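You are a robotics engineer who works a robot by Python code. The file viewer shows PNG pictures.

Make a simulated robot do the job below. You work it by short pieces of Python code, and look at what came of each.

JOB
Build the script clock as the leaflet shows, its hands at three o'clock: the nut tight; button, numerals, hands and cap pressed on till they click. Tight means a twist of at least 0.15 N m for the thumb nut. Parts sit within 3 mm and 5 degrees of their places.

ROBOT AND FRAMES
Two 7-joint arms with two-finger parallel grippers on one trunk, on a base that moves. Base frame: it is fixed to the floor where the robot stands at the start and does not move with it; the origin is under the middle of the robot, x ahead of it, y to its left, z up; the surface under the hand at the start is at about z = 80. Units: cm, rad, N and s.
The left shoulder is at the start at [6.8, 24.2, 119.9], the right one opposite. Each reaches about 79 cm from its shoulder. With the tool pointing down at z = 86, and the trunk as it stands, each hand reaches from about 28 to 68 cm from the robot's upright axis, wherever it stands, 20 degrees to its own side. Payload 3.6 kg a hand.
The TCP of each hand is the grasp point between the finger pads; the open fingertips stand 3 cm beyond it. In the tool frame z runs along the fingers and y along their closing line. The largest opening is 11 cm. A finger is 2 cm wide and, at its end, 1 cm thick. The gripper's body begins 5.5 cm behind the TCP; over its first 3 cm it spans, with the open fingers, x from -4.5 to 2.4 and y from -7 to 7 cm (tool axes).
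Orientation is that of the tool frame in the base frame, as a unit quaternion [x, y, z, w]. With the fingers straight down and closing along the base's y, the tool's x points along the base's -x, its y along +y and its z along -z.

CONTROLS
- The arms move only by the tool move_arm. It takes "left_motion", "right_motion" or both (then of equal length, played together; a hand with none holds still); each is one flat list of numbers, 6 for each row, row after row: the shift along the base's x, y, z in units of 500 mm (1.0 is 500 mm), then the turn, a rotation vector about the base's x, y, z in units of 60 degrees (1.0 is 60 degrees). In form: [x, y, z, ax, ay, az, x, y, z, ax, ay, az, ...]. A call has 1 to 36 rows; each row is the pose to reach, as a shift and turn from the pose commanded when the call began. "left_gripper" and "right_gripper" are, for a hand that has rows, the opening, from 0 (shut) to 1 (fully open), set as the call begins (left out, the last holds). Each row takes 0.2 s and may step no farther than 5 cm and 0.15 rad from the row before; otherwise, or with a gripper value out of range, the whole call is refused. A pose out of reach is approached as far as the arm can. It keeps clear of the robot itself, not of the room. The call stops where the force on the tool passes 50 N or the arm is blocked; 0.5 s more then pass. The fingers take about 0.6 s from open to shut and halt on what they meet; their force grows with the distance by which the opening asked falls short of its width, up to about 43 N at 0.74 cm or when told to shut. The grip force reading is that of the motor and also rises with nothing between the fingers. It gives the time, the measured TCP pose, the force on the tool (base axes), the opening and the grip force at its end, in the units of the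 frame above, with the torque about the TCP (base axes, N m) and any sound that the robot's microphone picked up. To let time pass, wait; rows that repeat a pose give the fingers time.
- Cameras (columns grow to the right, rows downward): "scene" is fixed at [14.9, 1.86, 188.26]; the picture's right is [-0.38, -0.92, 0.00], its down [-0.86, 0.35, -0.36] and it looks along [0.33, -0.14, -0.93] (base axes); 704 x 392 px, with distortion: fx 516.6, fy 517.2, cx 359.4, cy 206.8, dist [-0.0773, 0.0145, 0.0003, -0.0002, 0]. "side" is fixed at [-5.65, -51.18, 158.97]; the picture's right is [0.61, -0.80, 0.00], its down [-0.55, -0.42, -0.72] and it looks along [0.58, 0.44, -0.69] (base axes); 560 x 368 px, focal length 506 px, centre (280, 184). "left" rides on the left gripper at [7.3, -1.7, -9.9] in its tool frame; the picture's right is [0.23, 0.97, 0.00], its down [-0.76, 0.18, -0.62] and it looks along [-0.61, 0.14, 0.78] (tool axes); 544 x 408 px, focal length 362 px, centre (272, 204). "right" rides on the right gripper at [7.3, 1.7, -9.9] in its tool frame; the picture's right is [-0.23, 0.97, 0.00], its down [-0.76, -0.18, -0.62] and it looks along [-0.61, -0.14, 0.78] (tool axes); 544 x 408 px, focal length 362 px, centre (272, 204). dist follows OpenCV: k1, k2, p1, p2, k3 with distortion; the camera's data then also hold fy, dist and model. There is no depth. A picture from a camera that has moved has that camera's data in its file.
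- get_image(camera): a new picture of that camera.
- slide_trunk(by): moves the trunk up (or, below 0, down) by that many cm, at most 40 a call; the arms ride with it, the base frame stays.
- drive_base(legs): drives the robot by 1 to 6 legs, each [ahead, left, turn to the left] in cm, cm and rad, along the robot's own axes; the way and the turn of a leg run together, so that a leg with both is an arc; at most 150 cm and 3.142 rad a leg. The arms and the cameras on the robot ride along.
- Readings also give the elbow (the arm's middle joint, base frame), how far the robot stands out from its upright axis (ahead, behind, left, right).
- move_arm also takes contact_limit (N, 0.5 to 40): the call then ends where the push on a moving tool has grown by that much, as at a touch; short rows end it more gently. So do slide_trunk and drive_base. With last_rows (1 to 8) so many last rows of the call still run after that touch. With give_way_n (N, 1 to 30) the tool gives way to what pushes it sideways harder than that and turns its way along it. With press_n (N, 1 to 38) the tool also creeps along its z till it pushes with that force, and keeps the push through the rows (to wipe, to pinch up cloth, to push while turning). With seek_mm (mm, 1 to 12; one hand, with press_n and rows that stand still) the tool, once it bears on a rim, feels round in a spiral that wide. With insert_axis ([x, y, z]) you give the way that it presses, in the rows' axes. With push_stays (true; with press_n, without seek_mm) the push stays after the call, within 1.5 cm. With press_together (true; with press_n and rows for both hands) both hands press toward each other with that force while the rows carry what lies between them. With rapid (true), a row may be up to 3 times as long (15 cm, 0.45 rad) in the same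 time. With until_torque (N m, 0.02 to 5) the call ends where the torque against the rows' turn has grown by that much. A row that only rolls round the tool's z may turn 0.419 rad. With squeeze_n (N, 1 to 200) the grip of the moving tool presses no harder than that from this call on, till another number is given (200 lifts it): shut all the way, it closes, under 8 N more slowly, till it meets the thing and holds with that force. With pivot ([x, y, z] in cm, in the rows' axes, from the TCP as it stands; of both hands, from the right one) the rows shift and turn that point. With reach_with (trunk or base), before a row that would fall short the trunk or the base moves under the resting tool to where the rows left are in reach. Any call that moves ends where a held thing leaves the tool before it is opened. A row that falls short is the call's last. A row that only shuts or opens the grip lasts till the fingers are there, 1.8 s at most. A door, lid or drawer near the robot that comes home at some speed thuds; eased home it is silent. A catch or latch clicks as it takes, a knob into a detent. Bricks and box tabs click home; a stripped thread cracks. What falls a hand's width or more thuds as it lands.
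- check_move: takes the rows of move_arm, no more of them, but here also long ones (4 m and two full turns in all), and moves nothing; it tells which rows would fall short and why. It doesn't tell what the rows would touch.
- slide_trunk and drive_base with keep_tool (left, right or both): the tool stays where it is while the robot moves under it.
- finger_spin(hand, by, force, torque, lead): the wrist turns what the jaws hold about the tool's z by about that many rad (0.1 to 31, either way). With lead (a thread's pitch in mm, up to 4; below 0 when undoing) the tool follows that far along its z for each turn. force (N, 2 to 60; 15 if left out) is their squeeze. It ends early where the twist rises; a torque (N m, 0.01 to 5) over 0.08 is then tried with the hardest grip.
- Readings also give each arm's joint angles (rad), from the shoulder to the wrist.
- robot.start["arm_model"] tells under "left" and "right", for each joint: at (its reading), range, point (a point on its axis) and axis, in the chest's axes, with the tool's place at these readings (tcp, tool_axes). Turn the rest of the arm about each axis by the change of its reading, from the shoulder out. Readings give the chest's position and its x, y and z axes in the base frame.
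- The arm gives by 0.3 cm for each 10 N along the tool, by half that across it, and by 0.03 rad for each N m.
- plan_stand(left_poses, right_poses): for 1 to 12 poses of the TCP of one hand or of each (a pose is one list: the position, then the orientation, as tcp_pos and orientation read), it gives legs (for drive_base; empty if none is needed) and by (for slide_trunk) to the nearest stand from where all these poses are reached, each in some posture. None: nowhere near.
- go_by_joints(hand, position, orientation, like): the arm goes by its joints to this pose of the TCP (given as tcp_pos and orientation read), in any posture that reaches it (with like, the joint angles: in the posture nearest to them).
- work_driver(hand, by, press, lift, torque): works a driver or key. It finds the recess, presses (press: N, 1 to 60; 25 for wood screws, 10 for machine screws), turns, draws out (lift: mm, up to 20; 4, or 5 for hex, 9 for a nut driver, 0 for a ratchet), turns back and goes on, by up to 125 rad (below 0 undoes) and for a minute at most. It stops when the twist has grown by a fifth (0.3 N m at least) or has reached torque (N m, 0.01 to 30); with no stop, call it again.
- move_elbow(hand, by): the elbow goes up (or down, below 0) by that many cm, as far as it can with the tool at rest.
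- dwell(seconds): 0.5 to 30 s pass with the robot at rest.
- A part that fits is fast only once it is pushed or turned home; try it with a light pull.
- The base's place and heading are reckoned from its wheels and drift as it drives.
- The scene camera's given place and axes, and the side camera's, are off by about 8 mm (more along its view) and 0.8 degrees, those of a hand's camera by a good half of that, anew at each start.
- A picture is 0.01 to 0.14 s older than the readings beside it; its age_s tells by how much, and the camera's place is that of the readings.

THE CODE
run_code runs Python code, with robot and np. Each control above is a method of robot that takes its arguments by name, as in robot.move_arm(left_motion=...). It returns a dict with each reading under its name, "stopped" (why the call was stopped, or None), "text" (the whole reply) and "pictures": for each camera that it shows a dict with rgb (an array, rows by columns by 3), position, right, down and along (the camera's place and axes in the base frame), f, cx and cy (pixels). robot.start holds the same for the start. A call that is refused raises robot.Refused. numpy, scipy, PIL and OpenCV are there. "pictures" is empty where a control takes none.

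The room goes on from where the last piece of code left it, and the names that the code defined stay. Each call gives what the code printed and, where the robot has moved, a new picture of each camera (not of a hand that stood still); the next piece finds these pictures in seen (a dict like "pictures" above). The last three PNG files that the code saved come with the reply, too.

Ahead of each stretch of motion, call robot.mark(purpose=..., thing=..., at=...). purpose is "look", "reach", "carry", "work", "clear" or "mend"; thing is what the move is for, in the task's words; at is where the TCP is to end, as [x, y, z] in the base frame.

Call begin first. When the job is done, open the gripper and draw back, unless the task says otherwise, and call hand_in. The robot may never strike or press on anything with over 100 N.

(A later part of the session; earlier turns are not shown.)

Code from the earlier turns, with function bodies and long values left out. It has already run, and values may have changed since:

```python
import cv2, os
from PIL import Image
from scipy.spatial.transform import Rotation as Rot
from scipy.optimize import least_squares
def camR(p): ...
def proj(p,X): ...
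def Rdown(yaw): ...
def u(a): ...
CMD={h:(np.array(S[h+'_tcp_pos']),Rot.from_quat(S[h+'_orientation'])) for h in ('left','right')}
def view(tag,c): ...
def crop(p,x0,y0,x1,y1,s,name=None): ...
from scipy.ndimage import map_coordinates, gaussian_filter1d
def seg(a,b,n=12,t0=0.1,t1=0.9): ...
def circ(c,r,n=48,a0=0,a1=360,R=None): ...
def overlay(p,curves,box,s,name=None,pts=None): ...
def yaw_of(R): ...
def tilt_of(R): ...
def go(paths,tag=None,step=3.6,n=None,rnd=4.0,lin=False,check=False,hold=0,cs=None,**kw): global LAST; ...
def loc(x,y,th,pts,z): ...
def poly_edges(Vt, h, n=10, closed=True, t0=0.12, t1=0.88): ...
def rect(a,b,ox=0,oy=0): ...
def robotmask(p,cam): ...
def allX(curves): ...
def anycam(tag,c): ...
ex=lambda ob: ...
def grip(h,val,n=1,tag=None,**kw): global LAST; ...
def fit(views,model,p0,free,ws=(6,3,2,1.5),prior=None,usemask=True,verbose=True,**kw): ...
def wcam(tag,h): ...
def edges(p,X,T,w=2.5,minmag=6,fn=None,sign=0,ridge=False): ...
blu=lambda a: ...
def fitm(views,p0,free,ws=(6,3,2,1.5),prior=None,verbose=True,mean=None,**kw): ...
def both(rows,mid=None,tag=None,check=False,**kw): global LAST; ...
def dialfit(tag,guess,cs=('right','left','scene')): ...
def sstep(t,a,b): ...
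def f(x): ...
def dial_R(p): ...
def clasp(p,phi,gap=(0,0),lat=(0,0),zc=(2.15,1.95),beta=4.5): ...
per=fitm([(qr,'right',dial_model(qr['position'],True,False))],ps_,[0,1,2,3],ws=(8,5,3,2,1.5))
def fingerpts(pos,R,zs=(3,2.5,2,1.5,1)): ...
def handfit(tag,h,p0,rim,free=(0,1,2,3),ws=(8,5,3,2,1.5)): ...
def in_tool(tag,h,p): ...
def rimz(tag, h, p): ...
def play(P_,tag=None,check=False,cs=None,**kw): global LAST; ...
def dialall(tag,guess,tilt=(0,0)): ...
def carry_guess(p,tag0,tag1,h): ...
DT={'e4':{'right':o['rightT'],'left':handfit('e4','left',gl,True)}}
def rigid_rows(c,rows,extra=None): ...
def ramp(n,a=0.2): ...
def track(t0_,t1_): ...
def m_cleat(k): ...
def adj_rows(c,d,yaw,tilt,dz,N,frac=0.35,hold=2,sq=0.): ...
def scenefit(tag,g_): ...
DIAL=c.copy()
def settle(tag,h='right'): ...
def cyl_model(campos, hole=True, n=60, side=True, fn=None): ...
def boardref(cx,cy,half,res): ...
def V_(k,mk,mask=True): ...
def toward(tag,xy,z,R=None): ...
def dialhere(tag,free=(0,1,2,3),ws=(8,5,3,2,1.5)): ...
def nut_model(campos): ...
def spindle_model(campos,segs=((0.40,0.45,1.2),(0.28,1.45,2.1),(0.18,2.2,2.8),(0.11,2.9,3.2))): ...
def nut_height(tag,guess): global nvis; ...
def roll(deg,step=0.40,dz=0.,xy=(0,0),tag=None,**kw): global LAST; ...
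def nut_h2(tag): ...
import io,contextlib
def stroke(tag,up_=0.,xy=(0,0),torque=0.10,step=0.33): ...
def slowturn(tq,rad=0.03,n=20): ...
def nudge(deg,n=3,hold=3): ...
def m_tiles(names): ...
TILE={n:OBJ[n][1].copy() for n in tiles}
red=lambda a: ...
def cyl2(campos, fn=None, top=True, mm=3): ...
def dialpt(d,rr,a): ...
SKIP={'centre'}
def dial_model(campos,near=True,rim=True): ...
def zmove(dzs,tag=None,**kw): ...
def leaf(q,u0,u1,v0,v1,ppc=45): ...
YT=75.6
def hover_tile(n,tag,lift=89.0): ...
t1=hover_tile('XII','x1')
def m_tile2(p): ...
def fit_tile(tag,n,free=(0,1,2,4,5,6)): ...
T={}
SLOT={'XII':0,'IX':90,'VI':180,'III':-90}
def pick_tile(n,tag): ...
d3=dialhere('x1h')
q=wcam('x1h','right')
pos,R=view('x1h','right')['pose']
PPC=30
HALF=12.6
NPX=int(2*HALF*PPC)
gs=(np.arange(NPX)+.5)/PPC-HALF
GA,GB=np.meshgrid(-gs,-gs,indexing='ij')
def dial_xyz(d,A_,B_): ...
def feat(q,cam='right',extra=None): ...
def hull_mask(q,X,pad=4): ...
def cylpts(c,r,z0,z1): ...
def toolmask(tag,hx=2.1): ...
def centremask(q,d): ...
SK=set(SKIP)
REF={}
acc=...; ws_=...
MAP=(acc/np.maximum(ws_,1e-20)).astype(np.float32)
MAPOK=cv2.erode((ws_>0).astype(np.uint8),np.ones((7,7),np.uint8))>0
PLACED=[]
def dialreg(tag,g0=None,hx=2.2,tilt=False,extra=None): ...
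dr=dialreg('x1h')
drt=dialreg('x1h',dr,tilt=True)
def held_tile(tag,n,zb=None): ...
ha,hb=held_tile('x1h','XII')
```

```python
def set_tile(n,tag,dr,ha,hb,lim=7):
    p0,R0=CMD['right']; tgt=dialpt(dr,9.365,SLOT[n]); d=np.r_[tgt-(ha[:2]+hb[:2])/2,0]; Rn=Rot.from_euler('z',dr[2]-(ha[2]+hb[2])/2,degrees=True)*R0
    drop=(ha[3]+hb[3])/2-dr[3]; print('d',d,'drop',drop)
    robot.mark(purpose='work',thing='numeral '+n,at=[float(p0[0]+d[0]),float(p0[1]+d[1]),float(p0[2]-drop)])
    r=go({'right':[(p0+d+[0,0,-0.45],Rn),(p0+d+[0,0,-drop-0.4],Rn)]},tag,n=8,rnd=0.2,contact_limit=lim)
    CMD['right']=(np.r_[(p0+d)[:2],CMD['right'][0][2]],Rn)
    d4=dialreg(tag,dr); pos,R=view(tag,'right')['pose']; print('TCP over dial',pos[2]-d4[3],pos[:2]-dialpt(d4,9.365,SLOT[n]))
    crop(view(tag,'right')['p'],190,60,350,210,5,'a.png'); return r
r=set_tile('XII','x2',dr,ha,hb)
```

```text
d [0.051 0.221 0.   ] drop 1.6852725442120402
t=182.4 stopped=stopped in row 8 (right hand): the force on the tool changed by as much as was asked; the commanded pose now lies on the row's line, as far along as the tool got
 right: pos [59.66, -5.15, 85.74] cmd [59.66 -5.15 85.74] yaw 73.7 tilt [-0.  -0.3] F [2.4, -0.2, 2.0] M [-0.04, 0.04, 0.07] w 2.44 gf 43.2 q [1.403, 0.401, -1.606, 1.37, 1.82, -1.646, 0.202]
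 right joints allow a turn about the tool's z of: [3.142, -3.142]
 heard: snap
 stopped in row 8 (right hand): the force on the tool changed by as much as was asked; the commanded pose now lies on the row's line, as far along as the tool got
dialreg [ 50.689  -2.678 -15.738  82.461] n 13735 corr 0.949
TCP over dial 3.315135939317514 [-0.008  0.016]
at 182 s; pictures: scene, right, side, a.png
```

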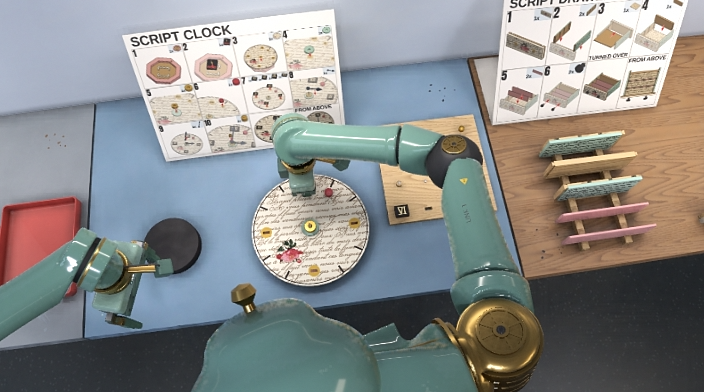

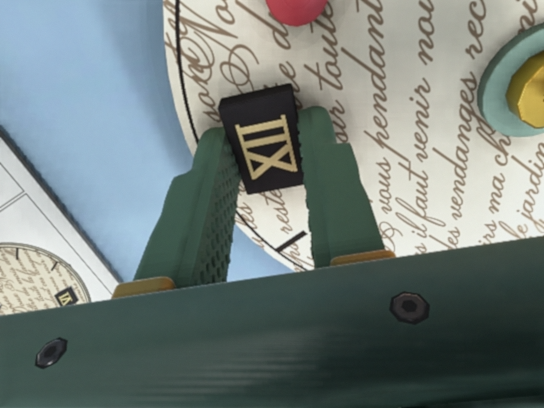

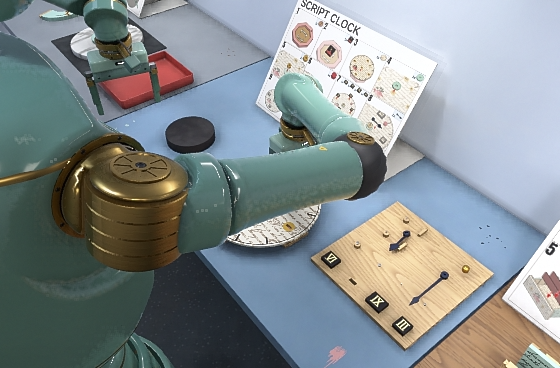

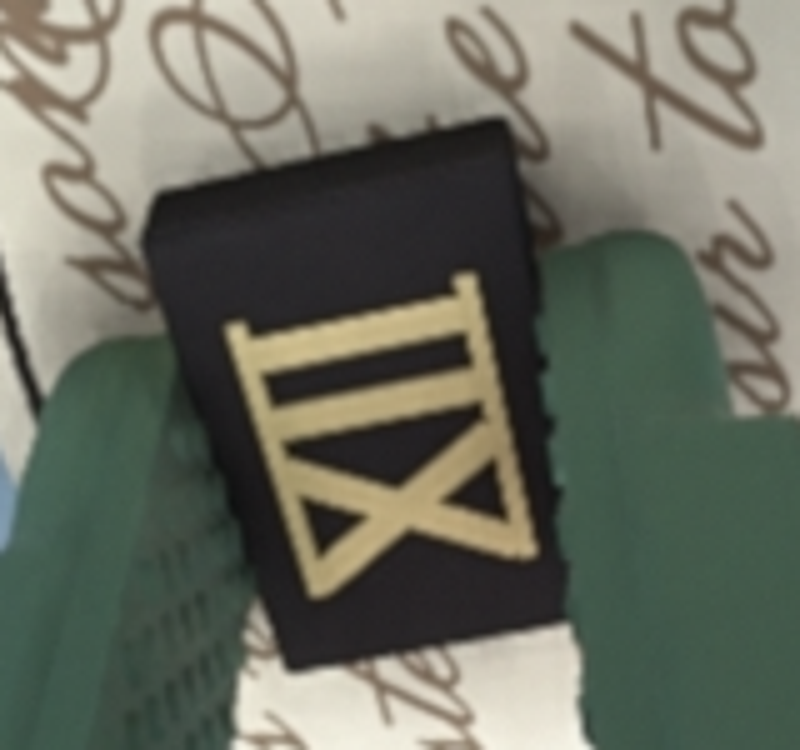

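```python
def pull_release(thing,opening,dz=0.15):
    r=zmove([dz/2,dz,dz,dz])
    if r['right_contact_force'][2]>-1.3 or 'heard' in r['text']: print('NOT SURE IT HOLDS'); return False
    robot.mark(purpose='clear',thing=thing,at=[float(CMD['right'][0][0]),float(CMD['right'][0][1]),89.0])
    with contextlib.redirect_stdout(io.StringIO()): r=grip('right',opening)
    if 'heard' in r['text']: print(r['text'])
    return True
def update_dial(tag):
    qs=anycam(tag,'scene'); print('scene dial',end=' '); a=fitm([(qs,'scene',dial_model(qs['position'],False))],DIAL,[0,1,2],ws=(2,1.5,1.5)); DIAL[:3]=a[:3]+[0.04,0.1,0]
CMD['right']=(np.r_[CMD['right'][0][:2],85.70],CMD['right'][1])
if pull_release('numeral XII',0.35):
    PLACED.append('XII'); SKIP.add('XII')
    t1=hover_tile('III','y1'); T['III']=fit_tile('y1','III'); update_dial('y1')
```

```text
t=183.3 stopped=None
 right: pos [59.68, -5.14, 86.05] cmd [59.73 -5.16 85.85] yaw 73.7 tilt [-0.  -0.3] F [0.3, -0.7, -0.1] M [0.0, -0.03, -0.02] w 2.44 gf 43.1 q [1.407, 0.403, -1.606, 1.375, 1.822, -1.648, 0.208]
 right joints allow a turn about the tool's z of: [3.142, -3.142]
 heard: pop
NOT SURE IT HOLDS
at 183 s; pictures: scene, side
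```

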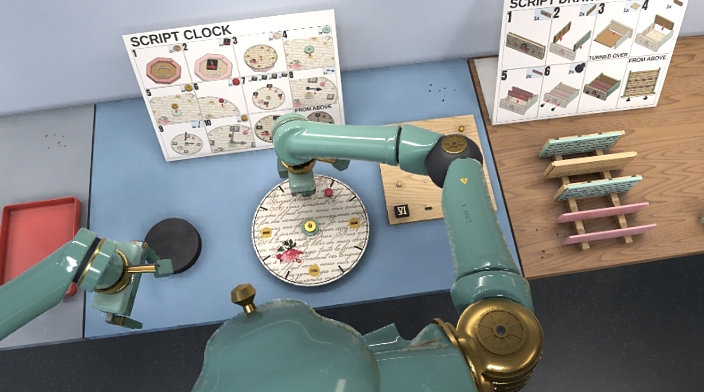

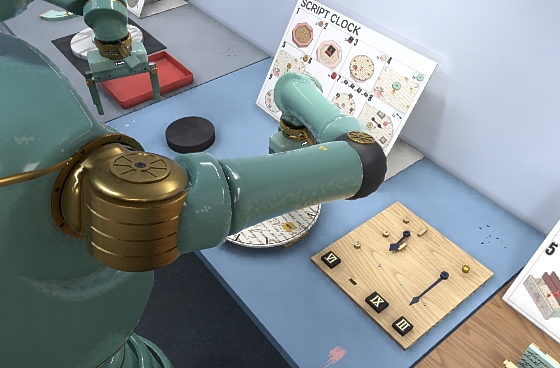

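```python
robot.mark(purpose='mend',thing='numeral XII',at=[59.7,-5.15,85.7])
r=zmove([0.25,0.5,0.55],'x3'); dr=dialreg('x3'); ha,hb=held_tile('x3','XII'); print('delta',dialpt(dr,9.365,0)-ha[:2],dialpt(dr,9.365,0)-hb[:2],dr[2]-ha[2],view('x3','right')['pose'][0][2]-dr[3])
```

```text
t=184.1 stopped=None
 right: pos [59.66, -5.13, 86.51] cmd [59.73 -5.16 86.4 ] yaw 73.6 tilt [-0.2 -0.3] F [-0.9, 0.5, -0.4] M [0.02, -0.02, 0.0] w 2.44 gf 42.9 q [1.415, 0.408, -1.604, 1.384, 1.834, -1.656, 0.215]
 right joints allow a turn about the tool's z of: [3.142, -3.142]
dialreg [ 50.697  -2.727 -15.613  82.549] n 14805 corr 0.945
[ 59.675  -5.181 -16.188  83.211   1.285   1.864   0.747] sd [0.003 0.003 0.102] n 60 med 0.28
[ 59.639  -5.215 -16.11   83.316   1.285   1.864   0.747] sd [0.005 0.006 0.091 0.013] n 61 med 0.1
in tool [-0.01  -0.015  3.28 ] [0.032 0.01  3.176]
delta [ 0.042 -0.066] [ 0.078 -0.033] 0.5746516698482829 3.942394802808593
at 184 s; pictures: scene, right, side, a.png
```

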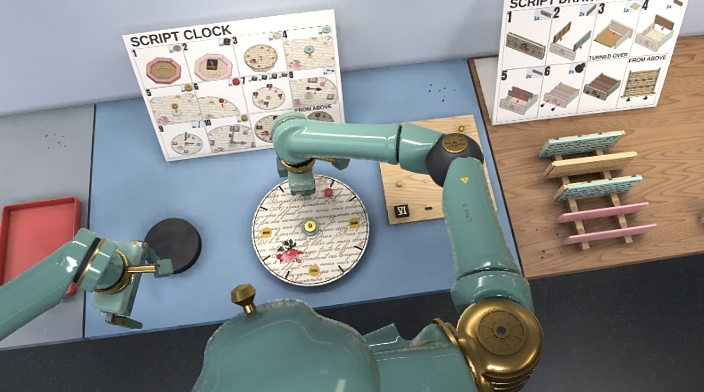

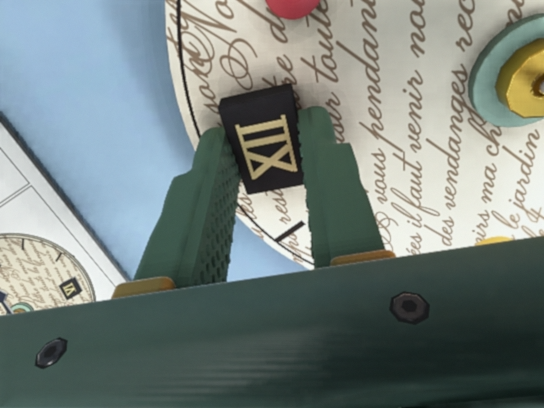

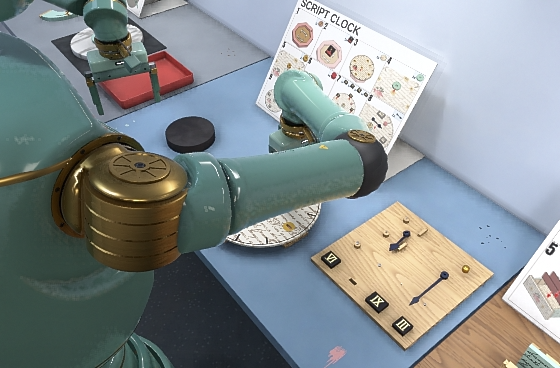

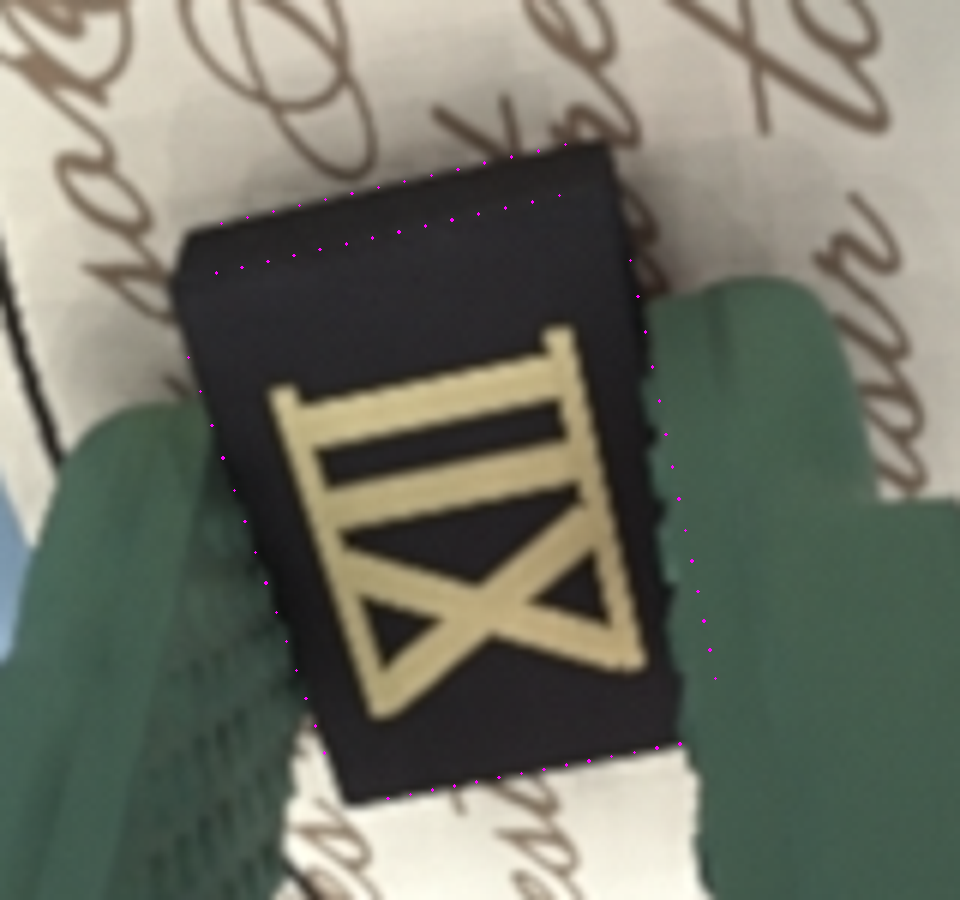

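```python
p0,R0=CMD['right']; d=np.array([0.05,-0.05,0]); Rn=Rot.from_euler('z',0.5,degrees=True)*R0
robot.mark(purpose='work',thing='numeral XII',at=[59.75,-5.2,85.7])
r=go({'right':[(p0+d+[0,0,-0.1],Rn),(p0+d+[0,0,-1.25],Rn)]},'x4',n=7,rnd=0.05,contact_limit=12)
CMD['right']=(np.r_[(p0+d)[:2],CMD['right'][0][2]],Rn)
d4=dialreg('x4',dr); pos,R=view('x4','right')['pose']; print('TCP over dial',pos[2]-d4[3],pos[:2]-dialpt(d4,9.365,0))
```

```text
t=185.7 stopped=None
 right: pos [59.75, -5.25, 85.82] cmd [59.78 -5.21 85.15] yaw 74.2 tilt [-0.1 -0.2] F [-3.3, -1.5, 11.4] M [-0.11, 0.09, 0.03] w 2.44 gf 42.6 q [1.401, 0.4, -1.602, 1.361, 1.82, -1.648, 0.188]
 right joints allow a turn about the tool's z of: [3.142, -3.142]
 heard: snap
dialreg [ 50.693  -2.717 -15.917  82.497] n 13549 corr 0.957
TCP over dial 3.317777433029349 [-0.008  0.015]
at 186 s; pictures: scene, right, side
```

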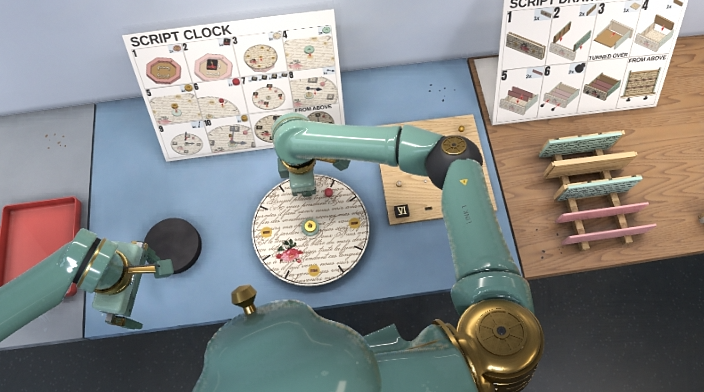

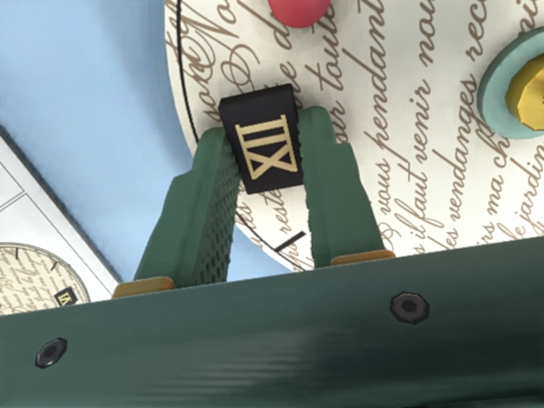

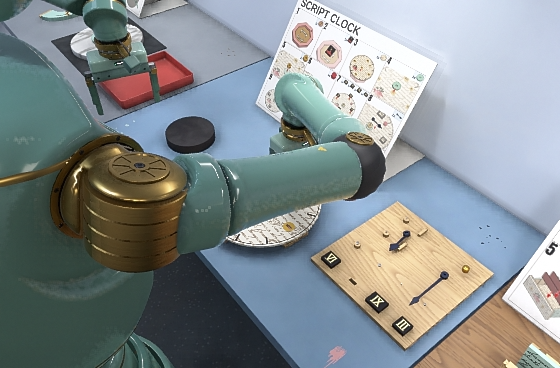

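```python
def light_pull(f0,target=-1.1,k=24.):
    f=f0; out=''
    for i in range(3):
        dz=(f-target)/k if f<4 else (f-1.0)/k
        with contextlib.redirect_stdout(io.StringIO()): r=zmove([dz*0.6,dz,dz,dz,dz])
        f=r['right_contact_force'][2]; print('dz',round(dz,3),'F',r['right_contact_force'],[l for l in r['text'].split('\n') if 'heard' in l])
        if 'pop' in r['text']: return False
        if f<-0.7: return True
    return False
ok=light_pull(11.4)
```

```text
dz 0.433 F [-1.1, -0.4, 1.2] []
dz 0.096 F [-1.5, 0.0, -1.0] []
at 188 s; pictures: scene, side
```

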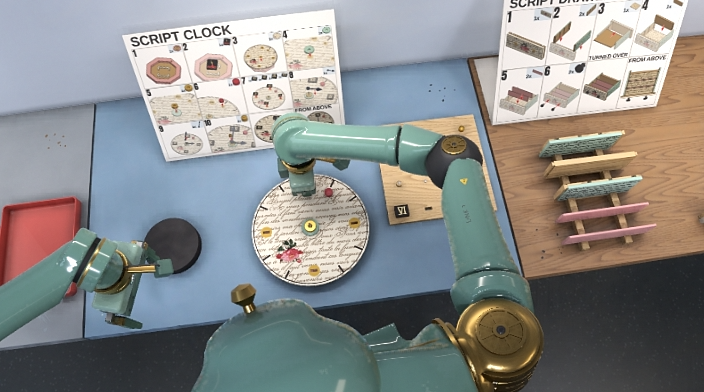

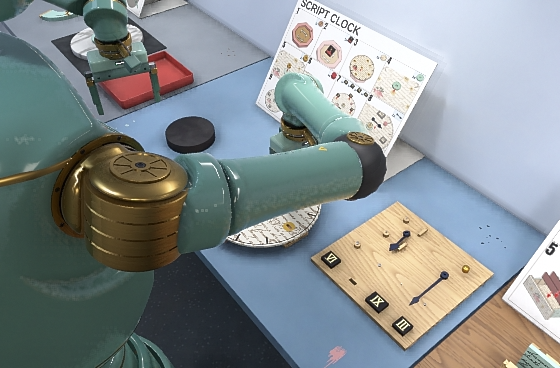

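```python
def release(thing,opening):
    robot.mark(purpose='clear',thing=thing,at=[float(CMD['right'][0][0]),float(CMD['right'][0][1]),89.0])
    with contextlib.redirect_stdout(io.StringIO()): r=grip('right',opening)
    print('released w',r['right_grip_width'],[l for l in r['text'].split('\n') if 'heard' in l])
release('numeral XII',0.35)
PLACED.append('XII'); SKIP.add('XII')
t1=hover_tile('III','y1'); T['III']=fit_tile('y1','III'); update_dial('y1')
```

```text
released w 3.85 []
t=192.5 stopped=None
 right: pos [42.6, -39.89, 86.1] cmd [ 42.72 -39.94  86.  ] yaw 75.8 tilt [ 0.2 -0.4] F [0.0, 0.6, -0.1] M [0.0, -0.01, 0.0] w 3.85 gf 0.1 q [1.21, 1.501, -1.557, 1.908, 1.737, -1.339, -0.494]
 right joints allow a turn about the tool's z of: [3.491, -2.443]
reading-cmd [-0.09 -0.01 -0.  ] tilt [ 0.1  -0.42]
[ 42.71  -39.946 -14.3    81.56    1.264   1.302] sd [0.004 0.004 0.265] n 31 med 0.07
[ 42.799 -39.826 -14.314  81.307   1.264   1.302] sd [0.017 0.021 0.259 0.047] n 30 med 0.05
[ 42.679 -39.928 -14.47   80.85    1.293   1.273   0.737] sd [0.005 0.006 0.165 0.003 0.005 0.019] n 67 med 0.05
scene dial [ 50.694  -2.779 -15.908] sd [0.006 0.006 0.051] [(282, 0.09)]
at 193 s; pictures: scene, right, side, a.png
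```

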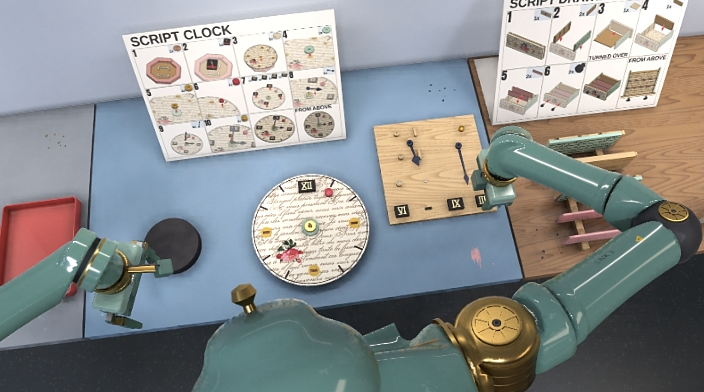

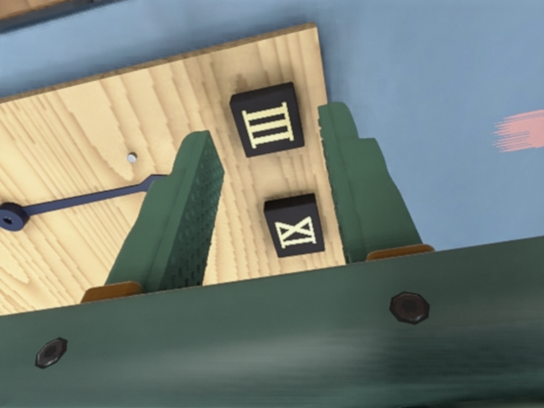

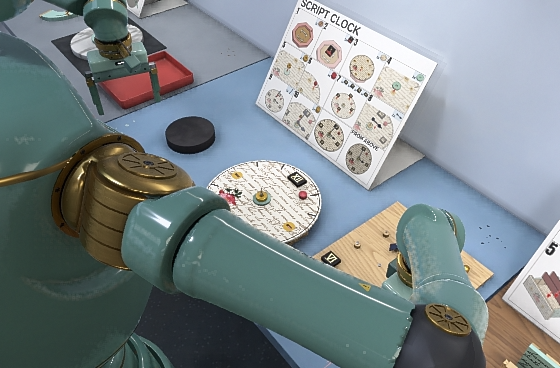

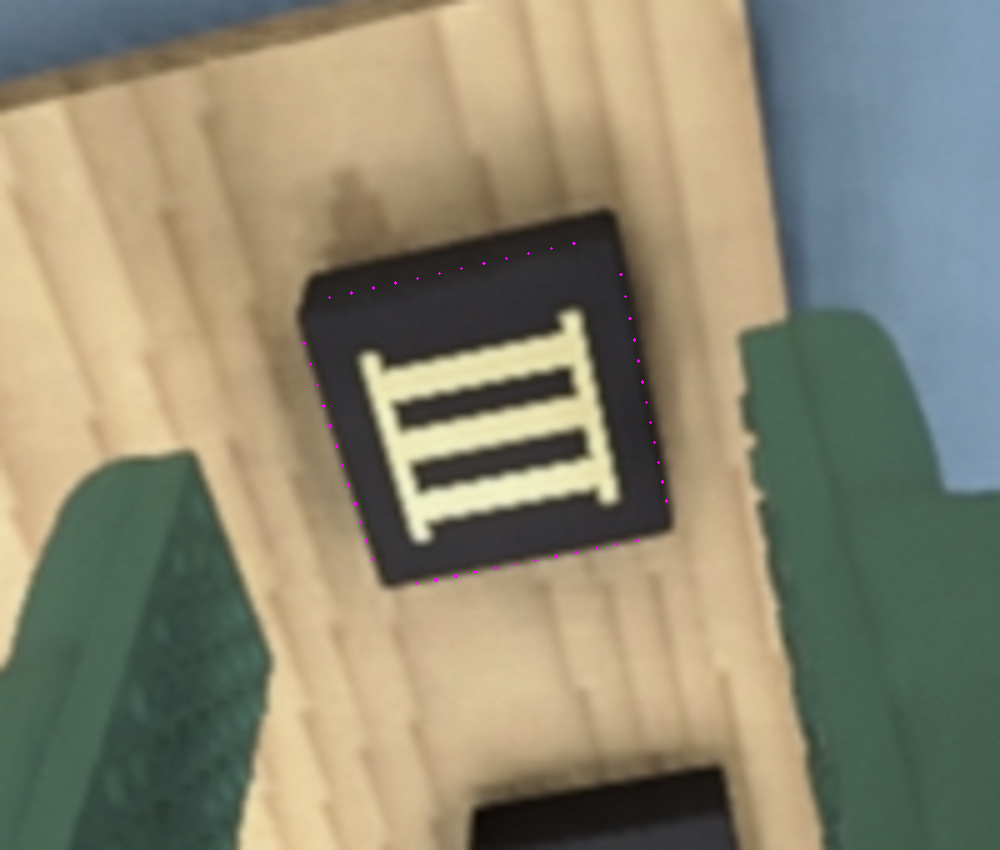

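```python
def held_tile(tag,n):
    q=wcam(tag,'right'); pos,R=view(tag,'right')['pose']; tp=T[n]
    def full(v):
        c=pos+R.apply([v[0],v[1],v[3]]); return np.r_[c[:2],yaw_of(R)-90+v[2],c[2],tp[4:]]
    def m(v):
        p=full(v); o=m_tile2(p); Vt=loc(*p[:3],rect(p[4],p[5]),p[3]+p[6])
        return [o[0],o[2],o[4],(*seg(Vt[1],Vt[2],10,0.88,0.97),0),(*seg(Vt[3],Vt[0],10,0.03,0.12),0)]
    v0=np.array([0,0,0,3.28])
    a=fit([(q,'right')],m,v0,[0,1,2],ws=(5,3,2,1.5),prior=np.array([1,0.003,0.15,1])); 
    b=fit([(q,'right')],m,np.r_[a[0],0,0,3.28],[0,1,2,3],ws=(2,1.5),prior=np.array([1,0.003,0.15,0.02]))
    overlay(q,[allX(m_tile2(full(a)))],(190,60,350,210),5,'a.png'); return full(a),full(b)
def to_slot(n,tag):
    global dr,ha,hb
    Rp=pick_tile(n,tag)
    if Rp is None: print('grip failed'); return
    dr=dialreg(tag+'h'); ha,hb=held_tile(tag+'h',n); sl=dialpt(dr,9.365,SLOT[n]); print('delta',sl-ha[:2],sl-hb[:2],dr[2]-ha[2])
to_slot('III','y1')
```

```text
t=194.1 stopped=None
 right: pos [42.57, -39.93, 84.09] cmd [ 42.74 -39.92  84.12] yaw 75.8 tilt [ 0.1 -0.3] F [0.8, -0.5, -0.1] M [0.03, 0.0, -0.04] w 2.48 gf 43.2 q [1.176, 1.473, -1.573, 1.874, 1.696, -1.285, -0.506]
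 right joints allow a turn about the tool's z of: [3.491, -2.443]
t=197.3 stopped=None
 right: pos [48.12, -11.69, 87.38] cmd [ 48.2  -11.68  87.3 ] yaw 74.2 tilt [-0.3 -0.1] F [0.3, -0.9, -0.5] M [-0.02, -0.02, 0.03] w 2.48 gf 43.3 q [1.372, 0.782, -1.63, 1.986, 1.747, -1.684, 0.454]
 right joints allow a turn about the tool's z of: [2.618, -3.491]
dialreg [ 50.678  -2.798 -15.879  82.398] n 17837 corr 0.954
[-0.036 -0.    -0.093  3.28 ] sd [0.003 0.003 0.127] n 36 med 0.17
[-0.039 -0.    -0.091  3.285] sd [0.008 0.003 0.127 0.015] n 36 med 0.17
delta [-0.008 -0.1  ] [-0.009 -0.102] -0.0030017083846551884
at 197 s; pictures: scene, right, side, a.png
```

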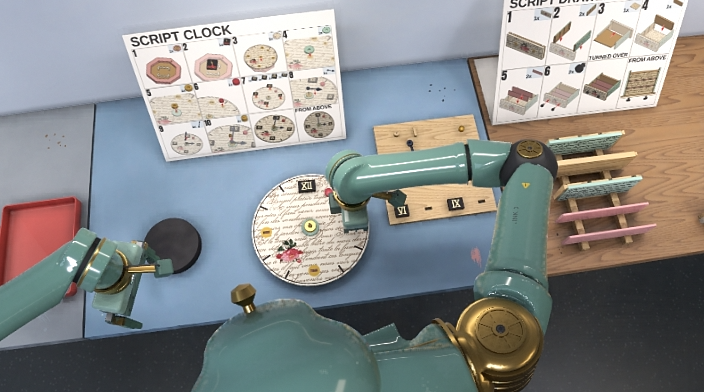

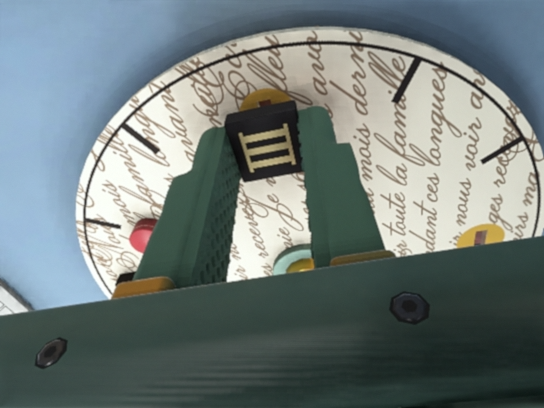

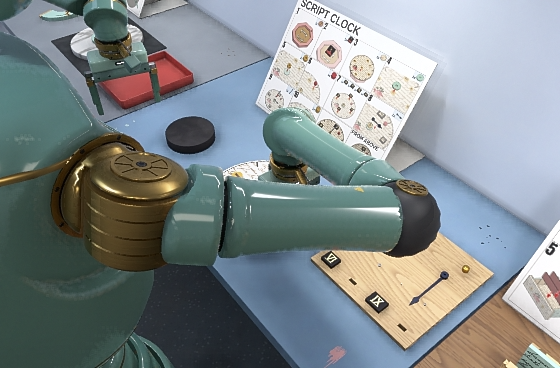

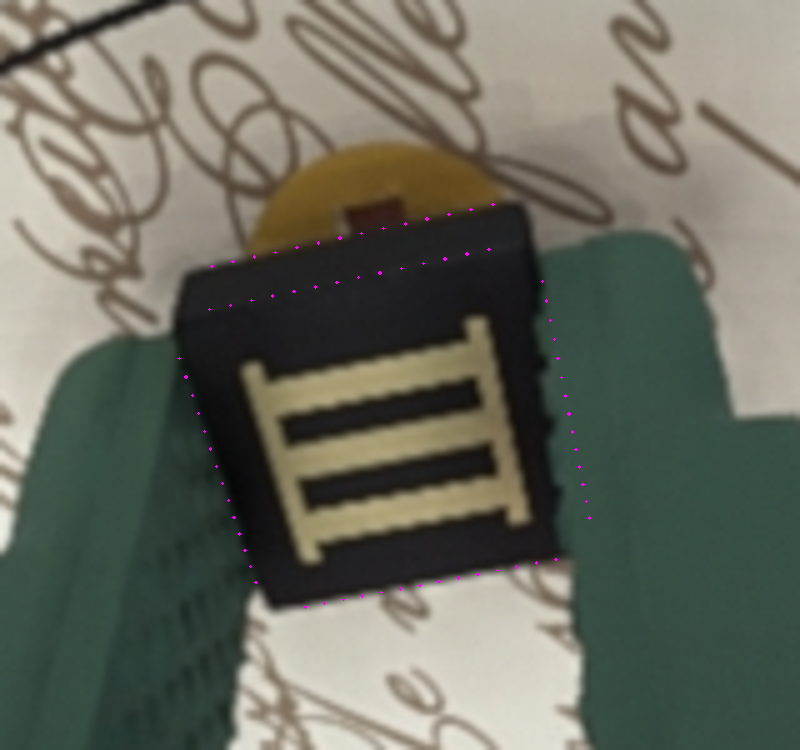

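```python
r=set_tile('III','y2',dr,ha,hb,lim=8)
if 'snap' in r['text']: ok=light_pull(r['right_contact_force'][2],k=28.); print(ok)
```

```text
d [-0.009 -0.101  0.   ] drop 1.6775410371259056
t=199.4 stopped=stopped in row 8 (right hand): the force on the tool changed by as much as was asked; the commanded pose now lies on the row's line, as far along as the tool got
 right: pos [48.25, -11.69, 86.03] cmd [ 48.25 -11.69  86.03] yaw 74.3 tilt [-0.3 -0. ] F [-1.3, 0.1, 2.7] M [-0.1, -0.03, 0.01] w 2.48 gf 42.8 q [1.337, 0.773, -1.635, 1.96, 1.703, -1.658, 0.433]
 right joints allow a turn about the tool's z of: [2.618, -3.491]
 heard: snap
 stopped in row 8 (right hand): the force on the tool changed by as much as was asked; the commanded pose now lies on the row's line, as far along as the tool got
dialreg [ 50.706  -2.711 -15.81   82.657] n 16452 corr 0.935
TCP over dial 3.4061923465141035 [-0.    -0.046]
dz 0.136 F [-2.1, 1.1, -2.1] []
True
at 201 s; pictures: scene, right, side, a.png
```

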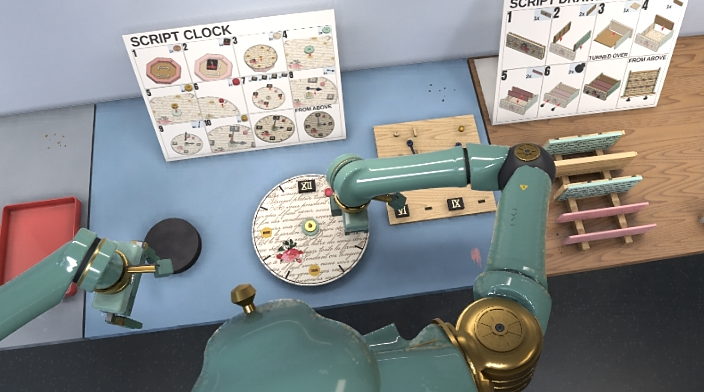

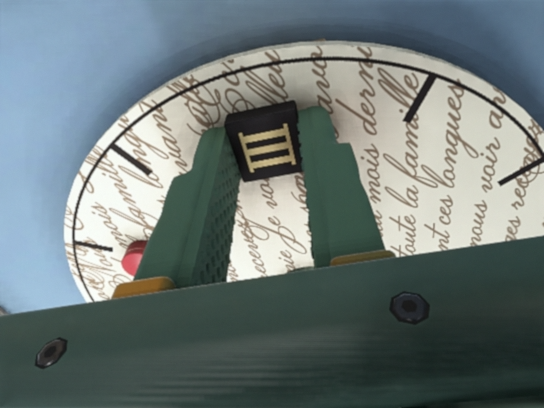

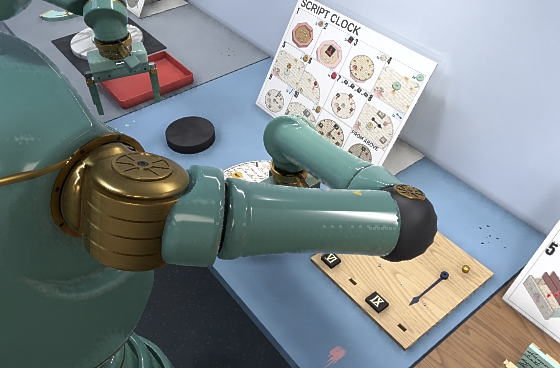

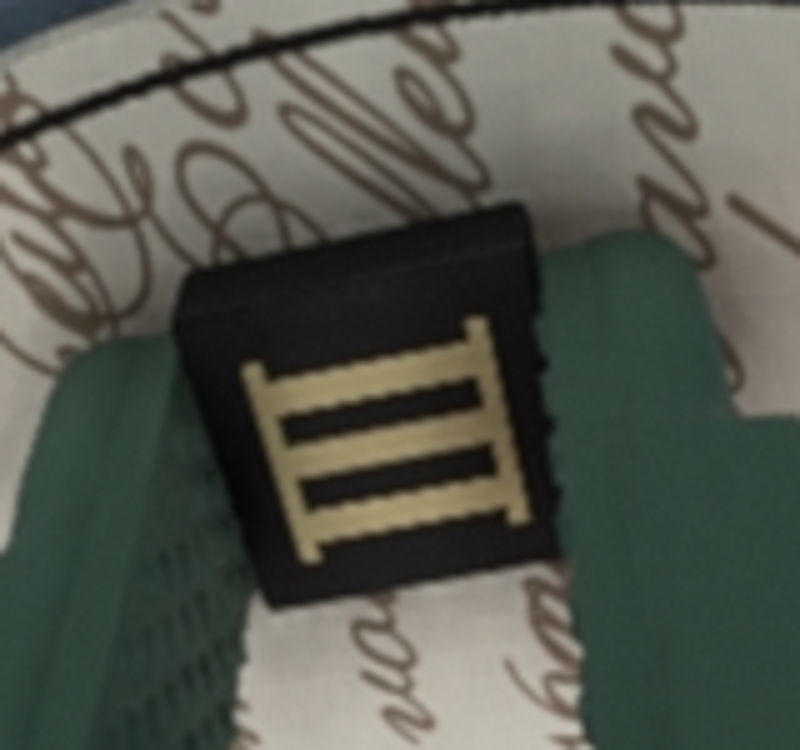

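```python
CMD['right']=(CMD['right'][0]-[0,0,0.2],CMD['right'][1])
release('numeral III',0.35)
PLACED.append('III'); SKIP.add('III')
t1=hover_tile('VI','z1',lift=88.5); T['VI']=fit_tile('z1','VI'); update_dial('z1')
```

```text
released w 3.85 []
t=202.7 stopped=None
 right: pos [47.16, -22.54, 86.06] cmd [ 47.21 -22.46  86.  ] yaw 75.8 tilt [-0.4 -0.6] F [-0.3, 0.4, 0.4] M [-0.04, -0.01, -0.04] w 3.85 gf 0.0 q [1.293, 1.073, -1.59, 2.002, 1.693, -1.58, 0.12]
 right joints allow a turn about the tool's z of: [2.793, -3.142]
reading-cmd [-0.06 -0.11  0.02] tilt [-0.42 -0.5 ]
[ 47.119 -22.513 -14.223  81.56    1.265   1.483] sd [0.004 0.004 0.231] n 37 med 0.06
[ 47.    -22.677 -14.478  81.899   1.265   1.483] sd [0.008 0.015 0.207 0.028] n 44 med 0.1
[ 47.075 -22.522 -14.353  80.85    1.298   1.483   0.749] sd [0.004 0.006 0.147 0.003 0.005 0.018] n 70 med 0.05
scene dial [ 50.671  -2.804 -15.63 ] sd [0.006 0.006 0.055] [(260, 0.09)]
at 203 s; pictures: scene, right, side, a.png
```

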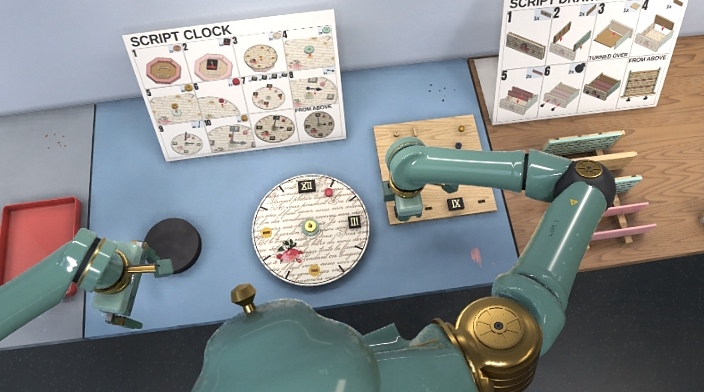

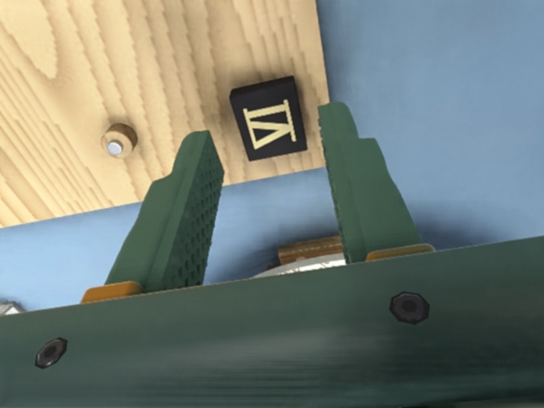

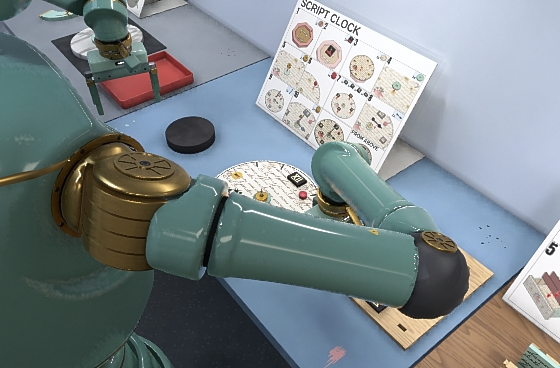

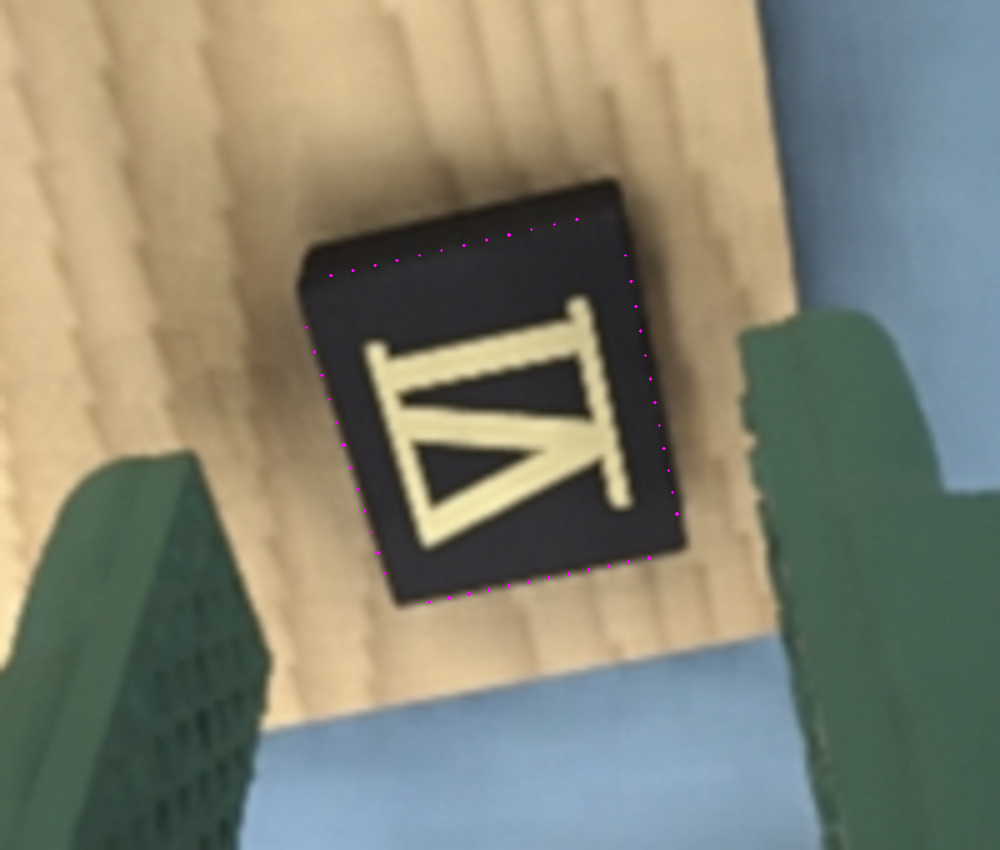

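```python
to_slot('VI','z1')
```

```text
t=204.4 stopped=None
 right: pos [47.05, -22.53, 84.2] cmd [ 47.12 -22.45  84.11] yaw 75.6 tilt [-0.4 -0.6] F [0.2, -1.6, -0.8] M [-0.02, 0.02, -0.02] w 2.46 gf 42.6 q [1.251, 1.058, -1.597, 1.974, 1.641, -1.536, 0.103]
 right joints allow a turn about the tool's z of: [2.793, -2.967]
t=207.1 stopped=None
 right: pos [41.73, -0.08, 87.41] cmd [41.72 -0.18 87.3 ] yaw 74.6 tilt [ 0.  -0.4] F [0.4, 0.1, -0.5] M [0.02, -0.03, 0.02] w 2.46 gf 43.0 q [1.381, 0.45, -1.716, 2.063, 1.73, -1.773, 0.899]
 right joints allow a turn about the tool's z of: [2.094, -4.014]
dialreg [ 50.671  -2.776 -15.475  82.35 ] n 19505 corr 0.93
[-0.116  0.     0.052  3.28 ] sd [0.002 0.003 0.105] n 48 med 0.08
[-0.118 -0.     0.059  3.283] sd [0.006 0.003 0.108 0.012] n 48 med 0.08
delta [-0.082 -0.236] [-0.083 -0.237] -0.17411866135447873
at 207 s; pictures: scene, right, side, a.png
```

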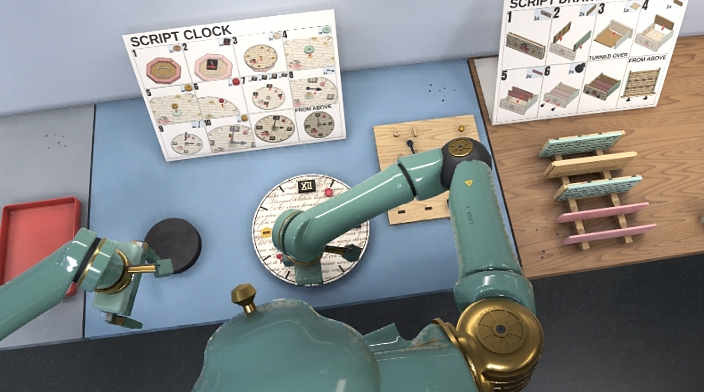

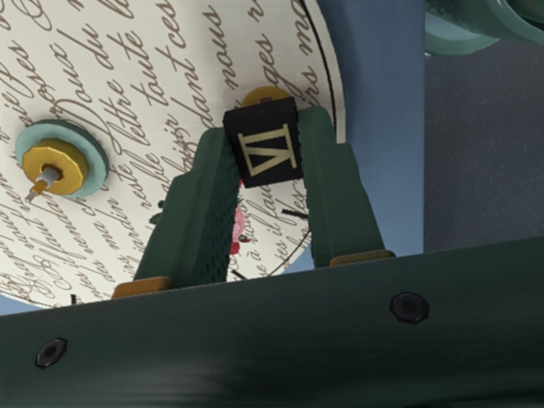

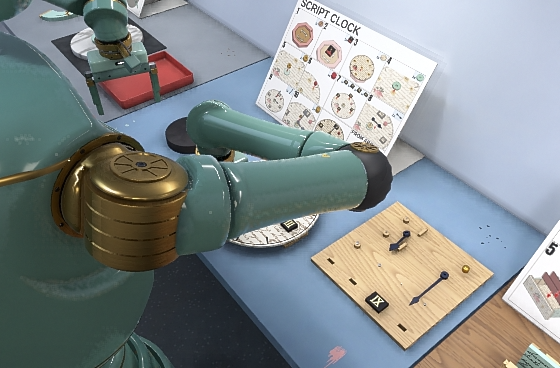

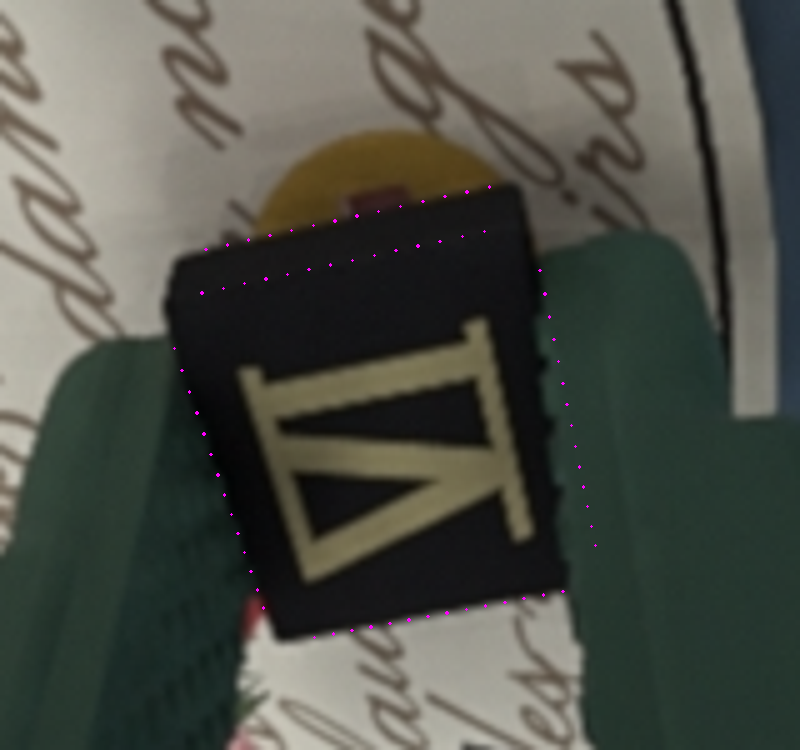

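```python
r=set_tile('VI','z2',dr,ha,hb,lim=8)
if 'snap' in r['text']: ok=light_pull(r['right_contact_force'][2],k=34.); print(ok)
```

```text
d [-0.083 -0.237  0.   ] drop 1.7364699572432158
t=209.0 stopped=stopped in row 7 (right hand): the force on the tool changed by as much as was asked; the commanded pose now lies on the row's line, as far along as the tool got
 right: pos [41.64, -0.28, 86.17] cmd [41.64 -0.28 86.17] yaw 74.2 tilt [ 0.  -0.3] F [-0.5, 1.5, 0.3] M [0.04, -0.03, 0.01] w 2.46 gf 42.6 q [1.353, 0.461, -1.724, 2.051, 1.689, -1.756, 0.887]
 right joints allow a turn about the tool's z of: [2.094, -3.84]
 stopped in row 7 (right hand): the force on the tool changed by as much as was asked; the commanded pose now lies on the row's line, as far along as the tool got
dialreg [ 50.68   -2.639 -15.117  82.438] n 17035 corr 0.918
TCP over dial 3.6944272112836387 [-0.013 -0.161]
at 209 s; pictures: scene, right, side, a.png
```

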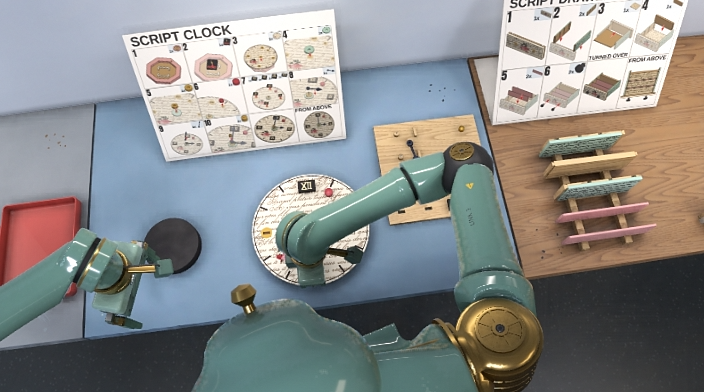

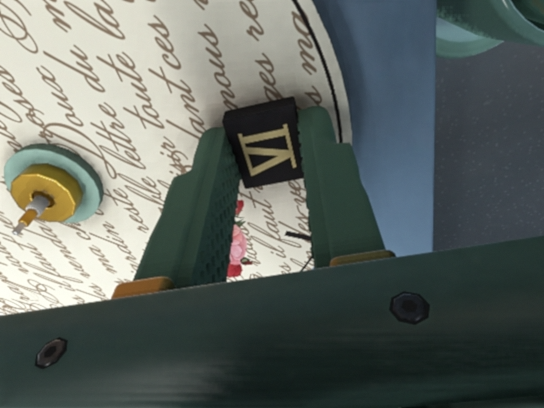

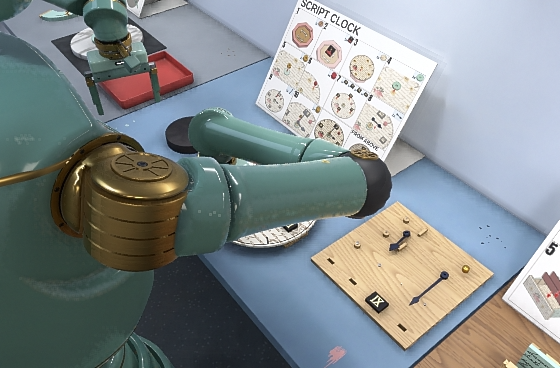

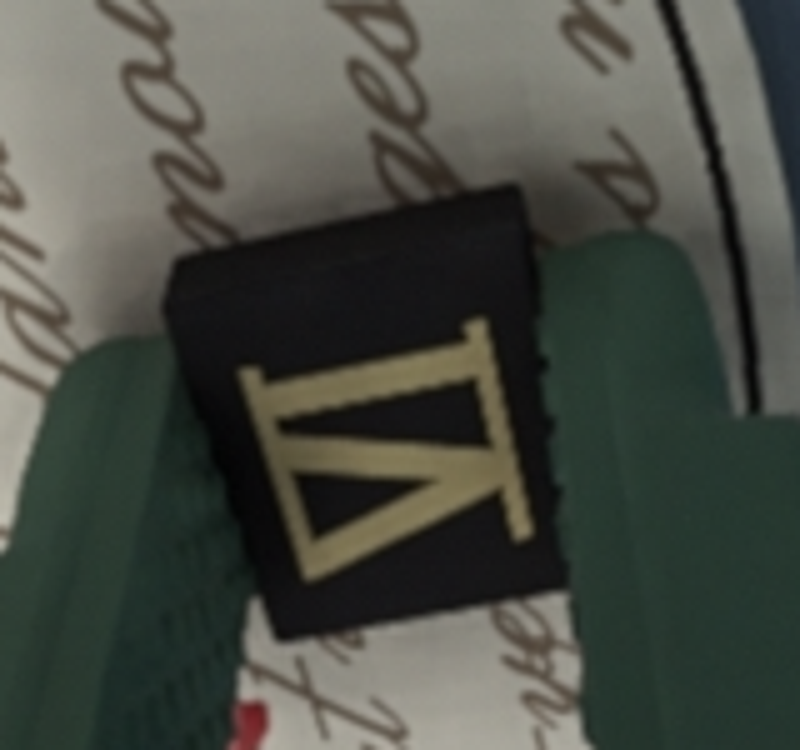

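```python
dr=dialreg('z2'); ha,hb=held_tile('z2','VI'); sl=dialpt(dr,9.365,180); print('delta',sl-ha[:2],dr[2]-ha[2])
p0,R0=CMD['right']; d=np.r_[sl-ha[:2]+0.02*u(74.5),0]; Rn=Rot.from_euler('z',dr[2]-ha[2],degrees=True)*R0
r=go({'right':[(p0+d+[0,0,0.06],Rn),(p0+d+[0,0,-0.85],Rn)]},'z3',n=7,rnd=0.02,contact_limit=8)
CMD['right']=(np.r_[(p0+d)[:2],CMD['right'][0][2]],Rn)
d4=dialreg('z3',dr); pos,R=view('z3','right')['pose']; print('TCP over dial',pos[2]-d4[3],pos[:2]-dialpt(d4,9.365,180))
if 'snap' in r['text']: ok=light_pull(r['right_contact_force'][2],k=34.); print(ok)
```

```text
dialreg [ 50.679  -2.639 -15.119  82.439] n 16609 corr 0.933
[-0.116 -0.001  0.121  3.28 ] sd [0.002 0.003 0.11 ] n 44 med 0.08
[-0.115 -0.001  0.118  3.278] sd [0.006 0.003 0.112 0.012] n 44 med 0.07
delta [-0.021  0.07 ] 0.5418104770935859
t=211.0 stopped=stopped in row 7 (right hand): the force on the tool changed by as much as was asked; the commanded pose now lies on the row's line, as far along as the tool got
 right: pos [41.54, -0.16, 85.82] cmd [41.54 -0.16 85.82] yaw 74.6 tilt [-0.2 -0.3] F [-0.3, 0.5, 2.5] M [-0.04, 0.08, -0.03] w 2.46 gf 42.8 q [1.346, 0.454, -1.726, 2.04, 1.684, -1.751, 0.874]
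 right joints allow a turn about the tool's z of: [2.094, -3.84]
 heard: snap
 stopped in row 7 (right hand): the force on the tool changed by as much as was asked; the commanded pose now lies on the row's line, as far along as the tool got
dialreg [ 50.637  -2.631 -15.316  82.49 ] n 15949 corr 0.945
TCP over dial 3.3340698413979766 [-0.032 -0.063]
dz 0.106 F [-1.1, 2.2, -1.3] []
True
at 212 s; pictures: scene, right, side, a.png
```

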